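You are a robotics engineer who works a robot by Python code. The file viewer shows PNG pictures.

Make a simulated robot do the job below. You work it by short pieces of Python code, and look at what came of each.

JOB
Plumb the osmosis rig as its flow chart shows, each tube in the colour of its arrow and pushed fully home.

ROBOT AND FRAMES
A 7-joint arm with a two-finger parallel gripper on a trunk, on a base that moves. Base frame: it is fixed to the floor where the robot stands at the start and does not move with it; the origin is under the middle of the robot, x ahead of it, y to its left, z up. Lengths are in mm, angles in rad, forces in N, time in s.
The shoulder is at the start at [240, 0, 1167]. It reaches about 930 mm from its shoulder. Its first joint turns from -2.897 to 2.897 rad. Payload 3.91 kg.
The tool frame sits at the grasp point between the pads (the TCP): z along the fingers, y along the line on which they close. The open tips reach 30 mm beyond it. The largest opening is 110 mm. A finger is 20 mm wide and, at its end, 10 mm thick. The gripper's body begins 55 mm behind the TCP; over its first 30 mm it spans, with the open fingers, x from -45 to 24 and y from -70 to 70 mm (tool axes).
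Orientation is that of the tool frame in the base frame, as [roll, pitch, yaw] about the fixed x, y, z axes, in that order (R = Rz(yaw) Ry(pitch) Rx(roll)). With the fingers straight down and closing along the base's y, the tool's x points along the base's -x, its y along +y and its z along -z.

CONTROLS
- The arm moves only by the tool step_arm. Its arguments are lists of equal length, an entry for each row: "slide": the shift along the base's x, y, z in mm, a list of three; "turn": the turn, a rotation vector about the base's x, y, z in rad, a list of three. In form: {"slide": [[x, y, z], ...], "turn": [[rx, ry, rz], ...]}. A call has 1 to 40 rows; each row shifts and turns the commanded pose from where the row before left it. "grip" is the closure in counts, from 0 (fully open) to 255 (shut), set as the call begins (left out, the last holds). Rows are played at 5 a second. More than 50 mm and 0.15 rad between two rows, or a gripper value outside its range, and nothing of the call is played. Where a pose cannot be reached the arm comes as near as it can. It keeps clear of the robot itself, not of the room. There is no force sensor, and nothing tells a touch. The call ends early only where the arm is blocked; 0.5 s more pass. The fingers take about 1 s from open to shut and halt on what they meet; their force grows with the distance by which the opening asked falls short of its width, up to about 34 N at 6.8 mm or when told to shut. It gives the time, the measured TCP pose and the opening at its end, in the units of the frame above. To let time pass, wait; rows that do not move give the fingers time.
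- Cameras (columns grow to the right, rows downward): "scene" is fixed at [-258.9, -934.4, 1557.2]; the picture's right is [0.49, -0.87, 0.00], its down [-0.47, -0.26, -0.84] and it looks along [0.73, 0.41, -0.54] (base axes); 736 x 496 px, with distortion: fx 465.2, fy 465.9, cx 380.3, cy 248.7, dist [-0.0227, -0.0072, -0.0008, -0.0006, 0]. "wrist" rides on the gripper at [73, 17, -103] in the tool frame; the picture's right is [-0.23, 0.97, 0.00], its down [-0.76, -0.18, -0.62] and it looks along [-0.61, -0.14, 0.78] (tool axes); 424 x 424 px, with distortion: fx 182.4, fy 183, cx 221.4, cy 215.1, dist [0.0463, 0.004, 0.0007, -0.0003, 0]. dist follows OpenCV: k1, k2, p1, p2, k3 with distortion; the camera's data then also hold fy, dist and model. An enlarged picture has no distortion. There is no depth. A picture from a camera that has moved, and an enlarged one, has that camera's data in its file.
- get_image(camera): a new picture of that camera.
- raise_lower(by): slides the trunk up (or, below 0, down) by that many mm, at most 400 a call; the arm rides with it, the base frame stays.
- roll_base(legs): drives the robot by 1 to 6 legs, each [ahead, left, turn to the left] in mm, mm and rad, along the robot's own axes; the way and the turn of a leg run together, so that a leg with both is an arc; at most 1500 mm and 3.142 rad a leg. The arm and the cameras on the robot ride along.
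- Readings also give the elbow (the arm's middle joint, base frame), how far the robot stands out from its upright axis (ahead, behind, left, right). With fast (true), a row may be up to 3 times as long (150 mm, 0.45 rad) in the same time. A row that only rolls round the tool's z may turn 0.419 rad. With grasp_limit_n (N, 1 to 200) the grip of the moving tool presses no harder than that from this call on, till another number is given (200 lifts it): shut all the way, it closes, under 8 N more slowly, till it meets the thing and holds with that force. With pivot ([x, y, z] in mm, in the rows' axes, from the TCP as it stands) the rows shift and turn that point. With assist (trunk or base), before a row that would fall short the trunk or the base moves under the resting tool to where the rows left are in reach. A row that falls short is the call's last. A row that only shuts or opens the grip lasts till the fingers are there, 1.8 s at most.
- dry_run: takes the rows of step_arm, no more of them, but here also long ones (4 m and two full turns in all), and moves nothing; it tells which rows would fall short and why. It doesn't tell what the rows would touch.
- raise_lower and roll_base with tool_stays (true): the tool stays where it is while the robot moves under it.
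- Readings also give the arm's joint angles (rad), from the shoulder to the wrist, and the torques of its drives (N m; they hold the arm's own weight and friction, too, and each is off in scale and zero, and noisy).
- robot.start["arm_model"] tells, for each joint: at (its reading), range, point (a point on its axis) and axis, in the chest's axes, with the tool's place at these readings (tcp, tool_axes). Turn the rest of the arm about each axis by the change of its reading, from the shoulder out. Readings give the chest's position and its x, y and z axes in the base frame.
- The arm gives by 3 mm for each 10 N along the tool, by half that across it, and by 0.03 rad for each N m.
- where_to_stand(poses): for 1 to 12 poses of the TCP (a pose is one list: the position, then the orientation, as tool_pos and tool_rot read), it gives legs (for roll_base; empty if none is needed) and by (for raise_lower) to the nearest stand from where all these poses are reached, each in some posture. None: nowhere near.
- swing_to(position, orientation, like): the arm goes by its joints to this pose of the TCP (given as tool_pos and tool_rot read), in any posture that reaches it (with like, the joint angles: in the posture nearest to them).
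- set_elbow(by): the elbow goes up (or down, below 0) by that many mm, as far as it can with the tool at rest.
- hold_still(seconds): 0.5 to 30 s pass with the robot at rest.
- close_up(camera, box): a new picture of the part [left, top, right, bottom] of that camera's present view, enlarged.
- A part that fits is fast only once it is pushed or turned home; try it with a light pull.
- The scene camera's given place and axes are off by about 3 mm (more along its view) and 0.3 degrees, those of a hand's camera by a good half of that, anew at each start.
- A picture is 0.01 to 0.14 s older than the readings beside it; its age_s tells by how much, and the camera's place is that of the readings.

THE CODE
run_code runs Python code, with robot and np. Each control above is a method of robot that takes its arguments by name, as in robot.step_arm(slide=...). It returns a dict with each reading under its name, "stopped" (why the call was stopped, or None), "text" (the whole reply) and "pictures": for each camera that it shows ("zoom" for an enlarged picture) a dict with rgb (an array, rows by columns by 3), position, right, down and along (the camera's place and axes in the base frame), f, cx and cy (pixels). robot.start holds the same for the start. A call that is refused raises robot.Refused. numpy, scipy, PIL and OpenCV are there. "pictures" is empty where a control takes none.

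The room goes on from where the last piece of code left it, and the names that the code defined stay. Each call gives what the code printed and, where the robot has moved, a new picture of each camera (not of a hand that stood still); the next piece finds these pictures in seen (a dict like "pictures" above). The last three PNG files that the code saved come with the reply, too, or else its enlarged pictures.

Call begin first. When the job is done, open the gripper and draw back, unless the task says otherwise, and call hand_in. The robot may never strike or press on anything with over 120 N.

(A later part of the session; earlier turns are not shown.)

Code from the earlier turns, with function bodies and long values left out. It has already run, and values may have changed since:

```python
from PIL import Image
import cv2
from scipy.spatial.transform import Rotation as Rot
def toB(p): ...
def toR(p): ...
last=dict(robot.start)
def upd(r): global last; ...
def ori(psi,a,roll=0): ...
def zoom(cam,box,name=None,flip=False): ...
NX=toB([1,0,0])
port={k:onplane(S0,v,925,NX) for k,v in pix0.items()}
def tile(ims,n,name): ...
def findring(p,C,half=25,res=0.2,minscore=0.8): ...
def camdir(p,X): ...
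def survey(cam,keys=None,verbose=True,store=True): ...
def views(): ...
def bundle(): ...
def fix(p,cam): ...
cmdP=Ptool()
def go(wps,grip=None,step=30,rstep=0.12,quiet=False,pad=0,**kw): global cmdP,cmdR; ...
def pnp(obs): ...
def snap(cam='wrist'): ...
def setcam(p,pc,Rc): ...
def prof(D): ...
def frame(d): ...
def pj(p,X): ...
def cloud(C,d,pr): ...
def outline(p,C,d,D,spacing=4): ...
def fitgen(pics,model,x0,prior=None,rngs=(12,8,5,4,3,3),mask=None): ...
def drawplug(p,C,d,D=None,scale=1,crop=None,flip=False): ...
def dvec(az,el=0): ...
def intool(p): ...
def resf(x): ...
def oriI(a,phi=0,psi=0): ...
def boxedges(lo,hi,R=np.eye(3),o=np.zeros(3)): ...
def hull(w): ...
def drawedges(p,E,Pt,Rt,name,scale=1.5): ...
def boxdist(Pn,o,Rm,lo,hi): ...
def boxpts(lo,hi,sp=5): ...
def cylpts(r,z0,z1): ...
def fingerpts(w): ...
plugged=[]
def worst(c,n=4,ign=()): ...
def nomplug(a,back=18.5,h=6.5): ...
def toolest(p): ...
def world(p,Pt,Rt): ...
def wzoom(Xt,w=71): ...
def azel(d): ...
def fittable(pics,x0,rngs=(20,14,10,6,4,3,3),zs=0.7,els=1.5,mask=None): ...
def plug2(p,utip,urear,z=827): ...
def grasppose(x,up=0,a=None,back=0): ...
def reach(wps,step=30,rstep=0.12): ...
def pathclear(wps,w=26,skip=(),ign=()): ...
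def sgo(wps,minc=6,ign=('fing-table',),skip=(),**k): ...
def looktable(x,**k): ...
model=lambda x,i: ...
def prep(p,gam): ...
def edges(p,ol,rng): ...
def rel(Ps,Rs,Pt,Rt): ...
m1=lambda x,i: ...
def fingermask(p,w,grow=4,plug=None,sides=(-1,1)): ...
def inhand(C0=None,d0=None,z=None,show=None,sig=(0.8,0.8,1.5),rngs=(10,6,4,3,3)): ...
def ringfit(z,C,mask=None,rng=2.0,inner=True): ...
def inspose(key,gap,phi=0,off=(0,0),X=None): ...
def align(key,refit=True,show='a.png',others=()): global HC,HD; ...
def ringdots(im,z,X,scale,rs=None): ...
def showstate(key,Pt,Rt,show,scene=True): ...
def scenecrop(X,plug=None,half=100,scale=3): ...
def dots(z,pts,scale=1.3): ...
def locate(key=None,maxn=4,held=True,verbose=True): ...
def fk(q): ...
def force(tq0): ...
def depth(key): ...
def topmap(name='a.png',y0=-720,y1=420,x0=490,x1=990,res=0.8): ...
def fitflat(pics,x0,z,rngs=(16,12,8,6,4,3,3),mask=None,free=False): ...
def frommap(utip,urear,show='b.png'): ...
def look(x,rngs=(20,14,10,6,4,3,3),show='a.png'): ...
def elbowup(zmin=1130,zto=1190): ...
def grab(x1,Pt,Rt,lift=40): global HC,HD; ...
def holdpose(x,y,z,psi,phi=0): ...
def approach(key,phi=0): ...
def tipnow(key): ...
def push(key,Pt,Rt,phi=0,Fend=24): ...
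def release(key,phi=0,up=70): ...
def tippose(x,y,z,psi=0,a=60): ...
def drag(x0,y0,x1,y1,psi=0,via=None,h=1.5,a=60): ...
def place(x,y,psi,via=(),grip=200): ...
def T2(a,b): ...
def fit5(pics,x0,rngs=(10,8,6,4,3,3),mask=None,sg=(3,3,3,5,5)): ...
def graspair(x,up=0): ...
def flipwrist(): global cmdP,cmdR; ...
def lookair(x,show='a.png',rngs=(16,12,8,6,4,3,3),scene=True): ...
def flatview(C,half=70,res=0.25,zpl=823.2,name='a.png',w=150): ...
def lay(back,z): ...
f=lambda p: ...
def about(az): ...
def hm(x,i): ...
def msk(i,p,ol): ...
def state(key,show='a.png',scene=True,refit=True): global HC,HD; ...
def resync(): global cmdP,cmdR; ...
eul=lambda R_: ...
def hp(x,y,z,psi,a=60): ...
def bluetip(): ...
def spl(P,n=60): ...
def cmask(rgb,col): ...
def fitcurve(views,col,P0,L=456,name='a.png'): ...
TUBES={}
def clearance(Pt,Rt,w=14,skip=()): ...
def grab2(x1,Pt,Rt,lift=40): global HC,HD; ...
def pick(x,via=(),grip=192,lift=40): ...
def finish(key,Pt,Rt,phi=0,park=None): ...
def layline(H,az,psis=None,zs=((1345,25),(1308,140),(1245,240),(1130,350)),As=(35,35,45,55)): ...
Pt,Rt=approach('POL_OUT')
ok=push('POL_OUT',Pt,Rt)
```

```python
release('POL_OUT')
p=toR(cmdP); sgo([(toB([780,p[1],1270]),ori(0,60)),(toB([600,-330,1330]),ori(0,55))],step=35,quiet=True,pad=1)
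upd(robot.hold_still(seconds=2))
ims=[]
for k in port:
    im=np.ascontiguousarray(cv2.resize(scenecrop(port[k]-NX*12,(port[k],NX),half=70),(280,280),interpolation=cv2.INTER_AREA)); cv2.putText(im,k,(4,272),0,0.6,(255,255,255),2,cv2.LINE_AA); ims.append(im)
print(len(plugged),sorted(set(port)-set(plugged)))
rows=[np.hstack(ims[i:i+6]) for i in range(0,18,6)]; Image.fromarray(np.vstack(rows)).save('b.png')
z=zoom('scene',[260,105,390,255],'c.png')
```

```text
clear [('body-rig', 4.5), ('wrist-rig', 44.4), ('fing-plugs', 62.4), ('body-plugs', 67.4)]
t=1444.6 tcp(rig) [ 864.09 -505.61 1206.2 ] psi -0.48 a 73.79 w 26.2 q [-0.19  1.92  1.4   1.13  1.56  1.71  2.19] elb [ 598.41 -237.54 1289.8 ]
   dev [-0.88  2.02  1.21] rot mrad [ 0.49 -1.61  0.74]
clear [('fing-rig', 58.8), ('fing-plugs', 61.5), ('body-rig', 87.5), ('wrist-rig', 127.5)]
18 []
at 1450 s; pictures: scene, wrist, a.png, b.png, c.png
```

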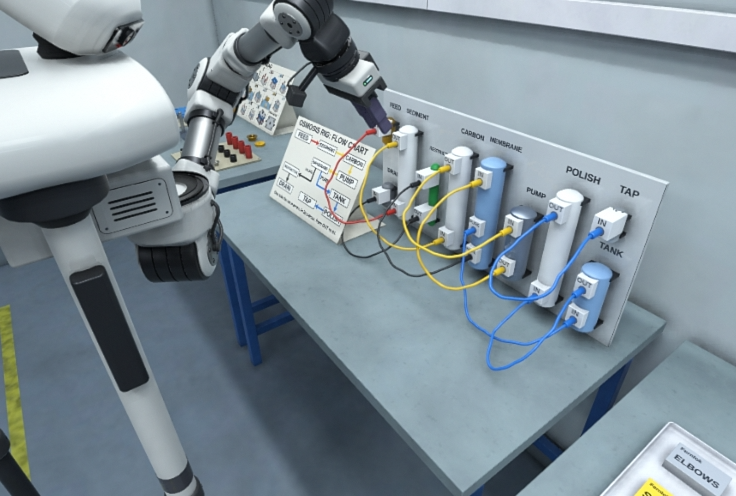

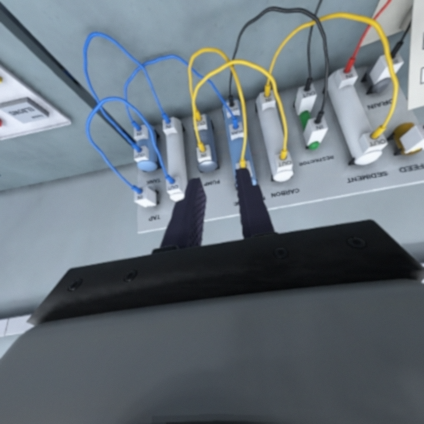

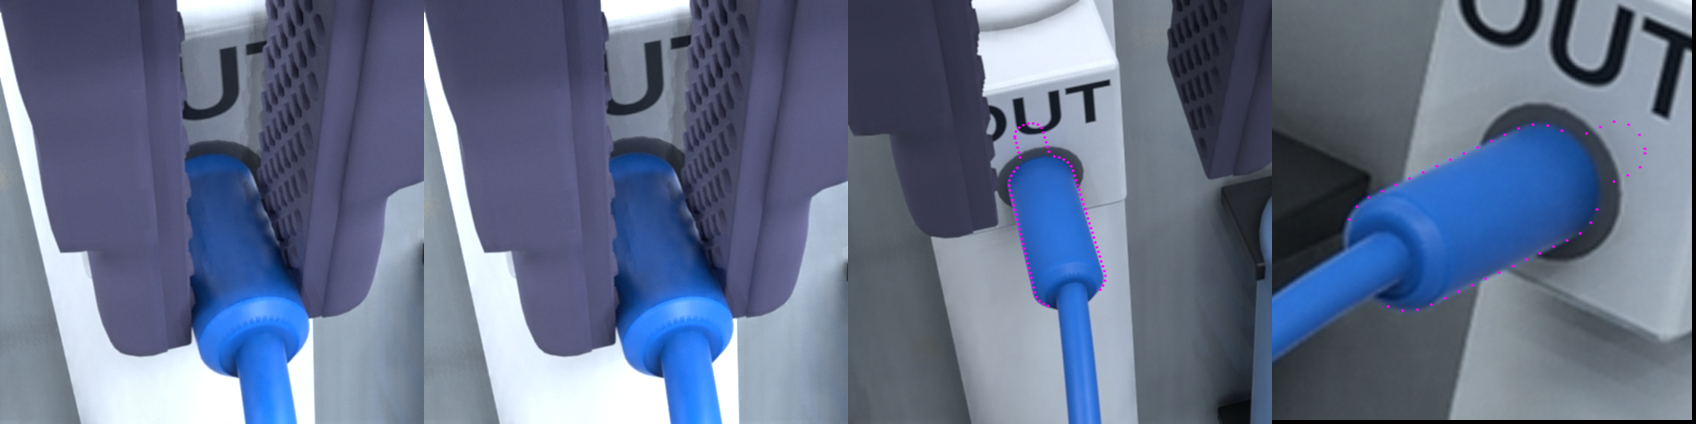

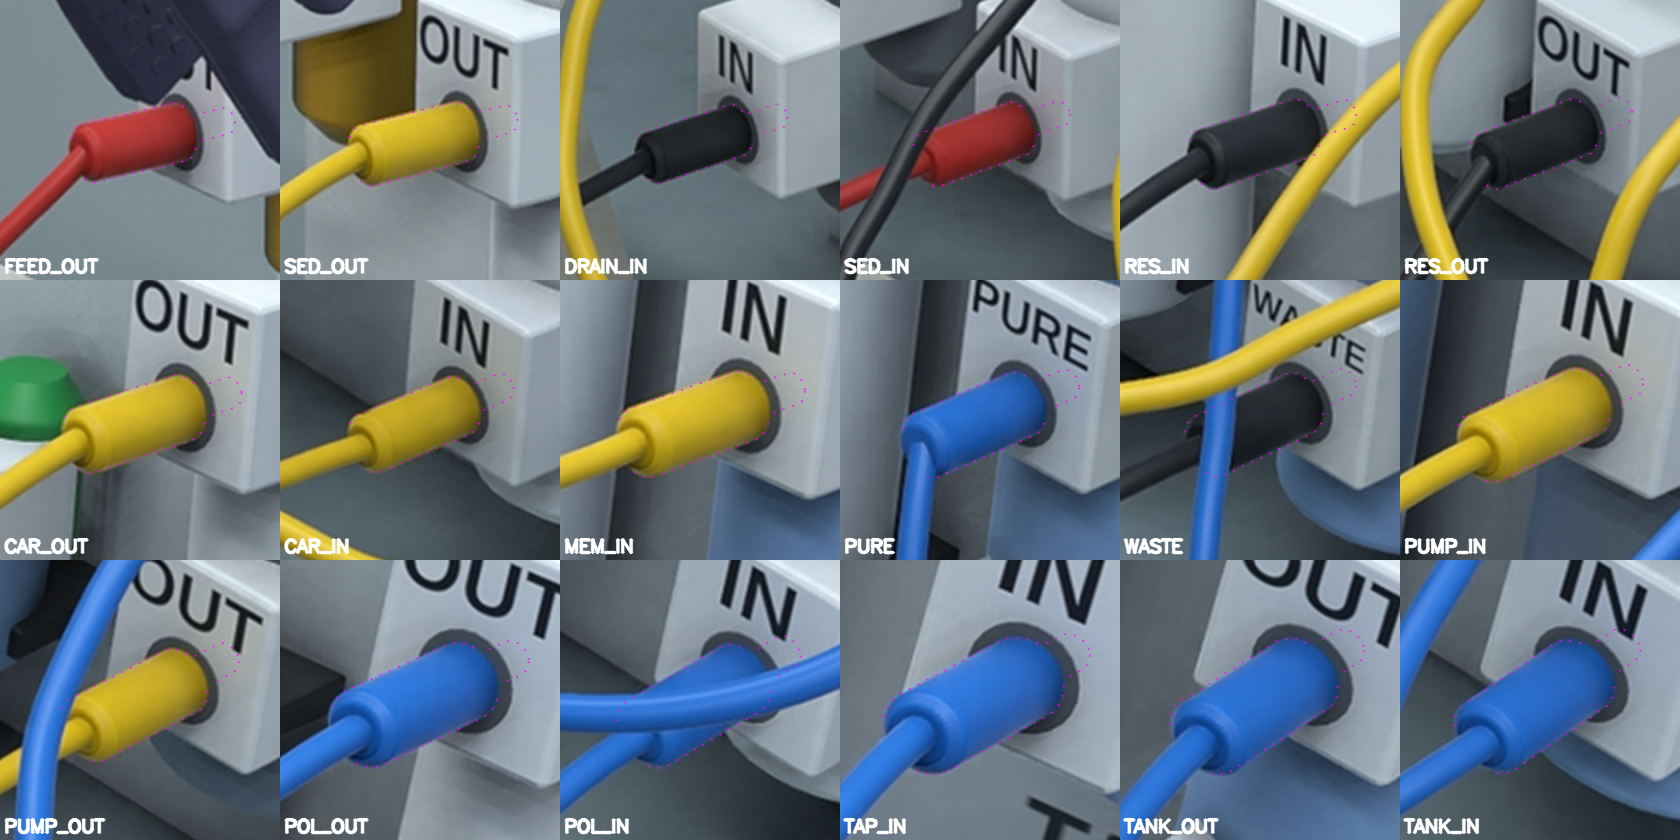

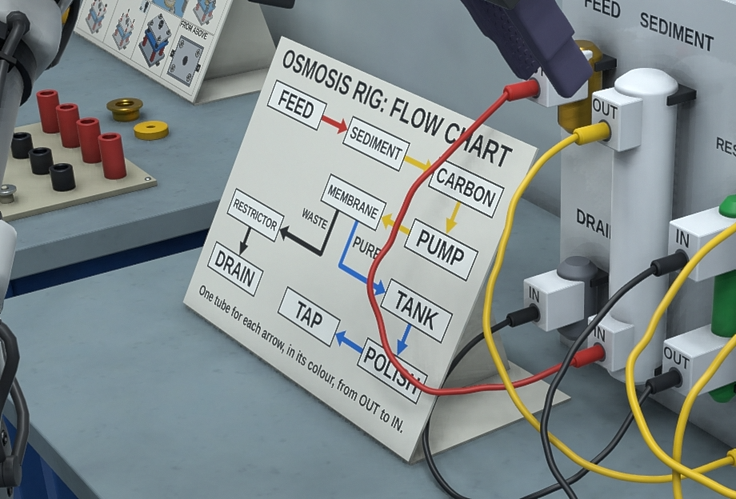

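```python
sgo([(toB([560,-230,1230]),ori(0,60))],grip=0,step=30,pad=3)
upd(robot.hold_still(seconds=3))
now=snap('scene')['rgb']; s0=robot.start['pictures']['scene']['rgb']
Image.fromarray(np.hstack([s0,now])).save('a.png')
z=zoom('scene',[310,85,680,385],'b.png'); print(last['gripper_width'])
```

```text
clear [('fing-yC', 242.1), ('fing-yB', 244.5), ('fing-kB', 294.8), ('fing-yA', 296.3)]
Traceback (most recent call last):
  File "code194", line 1, in <module>
    sgo([(toB([560,-230,1230]),ori(0,60))],grip=0,step=30,pad=3)
    ~~~^^^^^^^^^^^^^^^^^^^^^^^^^^^^^^^^^^^^^^^^^^^^^^^^^^^^^^^^^
  File "code26", line 44, in sgo
    if not reach(wps): raise RuntimeError('reach')
           ~~~~~^^^^^
  File "code26", line 27, in reach
    S_,T_=path(wps,step,rstep,cmdP,cmdR)
          ~~~~^^^^^^^^^^^^^^^^^^^^^^^^^^
  File "code7", line 19, in path
    s,t=rows(P0,R0,np.array(P1,float),R1,step,rstep);S+=s;Tn+=t;P0,R0=np.array(P1,float),R1
        ~~~~^^^^^^^^^^^^^^^^^^^^^^^^^^^^^^^^^^^^^^^^
TypeError: 'list' object is not callable
at 1450 s; pictures: none, as the robot has not moved
```

```python
def rows(P0,R0,P1,R1,step=30,rstep=0.12):
    d=P1-P0; rv=Rot.from_matrix(R1@R0.T).as_rotvec(); n=max(1,int(np.ceil(max(np.linalg.norm(d)/step,np.linalg.norm(rv)/rstep))))
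    return [list(map(float,d/n))]*n,[list(map(float,rv/n))]*n
sgo([(toB([560,-230,1230]),ori(0,60))],grip=0,step=30,pad=3)
upd(robot.hold_still(seconds=3))
now=snap('scene')['rgb']; s0=robot.start['pictures']['scene']['rgb']
Image.fromarray(np.hstack([s0,now])).save('a.png')
z=zoom('scene',[310,85,680,385],'b.png'); print(last['gripper_width'])
```

```text
clear [('fing-yC', 242.1), ('fing-yB', 244.5), ('fing-kB', 294.8), ('fing-yA', 296.3)]
t=1451.5 tcp(rig) [ 560.98 -228.43 1232.3 ] psi -0.22 a 59.92 w 110.1 q [-1.43  1.77  0.69  2.43  1.23  1.72  2.02] elb [ 328.37   76.24 1256.9 ]
   dev [0.98 1.57 2.3 ] rot mrad [-0.36 -1.4  -3.8 ]
110.1
at 1455 s; pictures: scene, wrist, a.png, b.png
```

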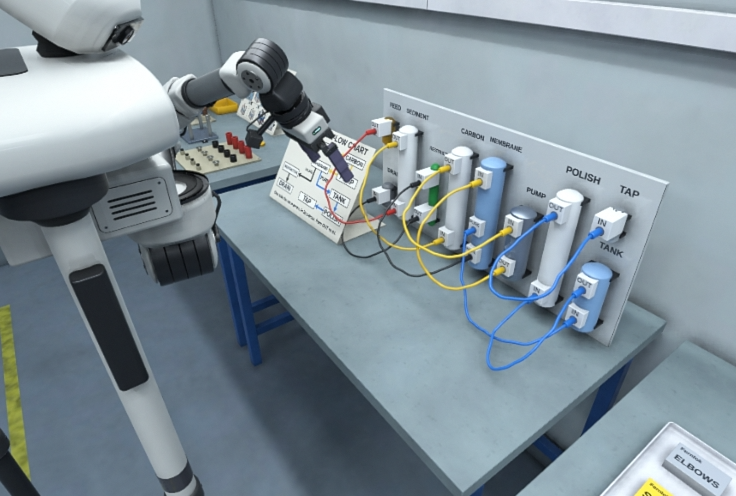

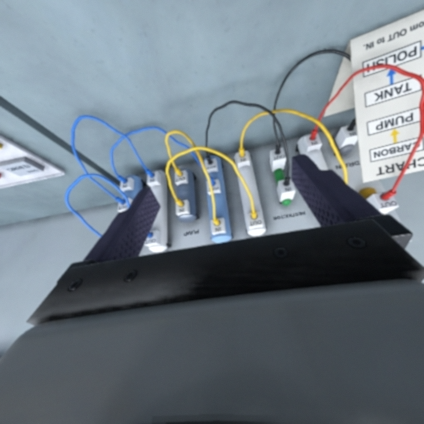

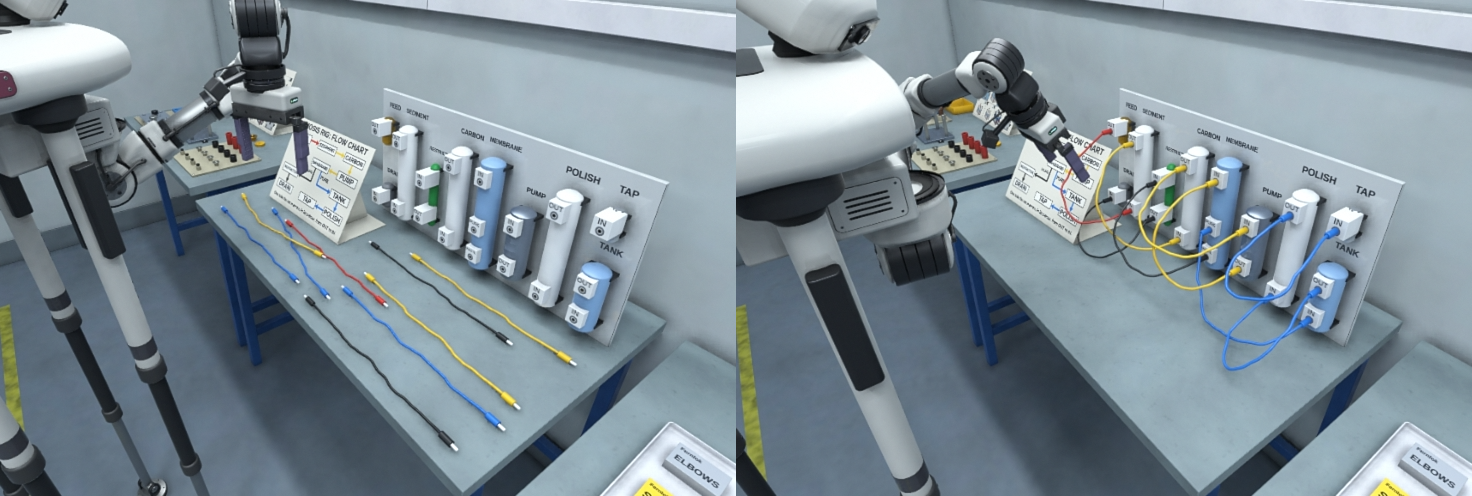

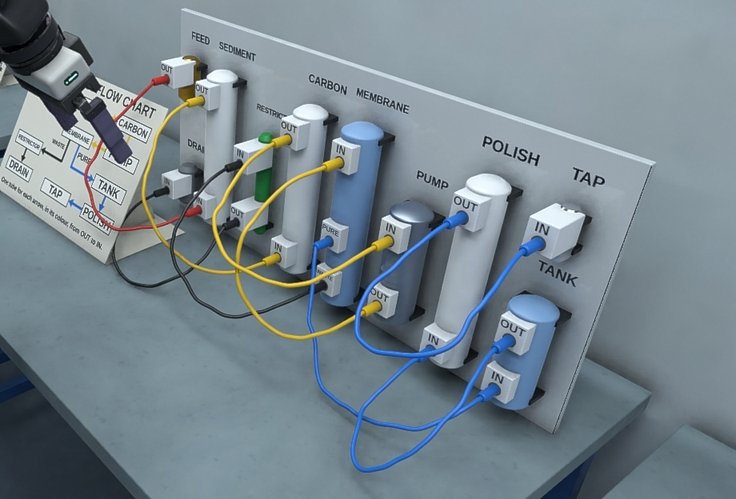

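Request:
hand_in()

```text
Handed in.
```

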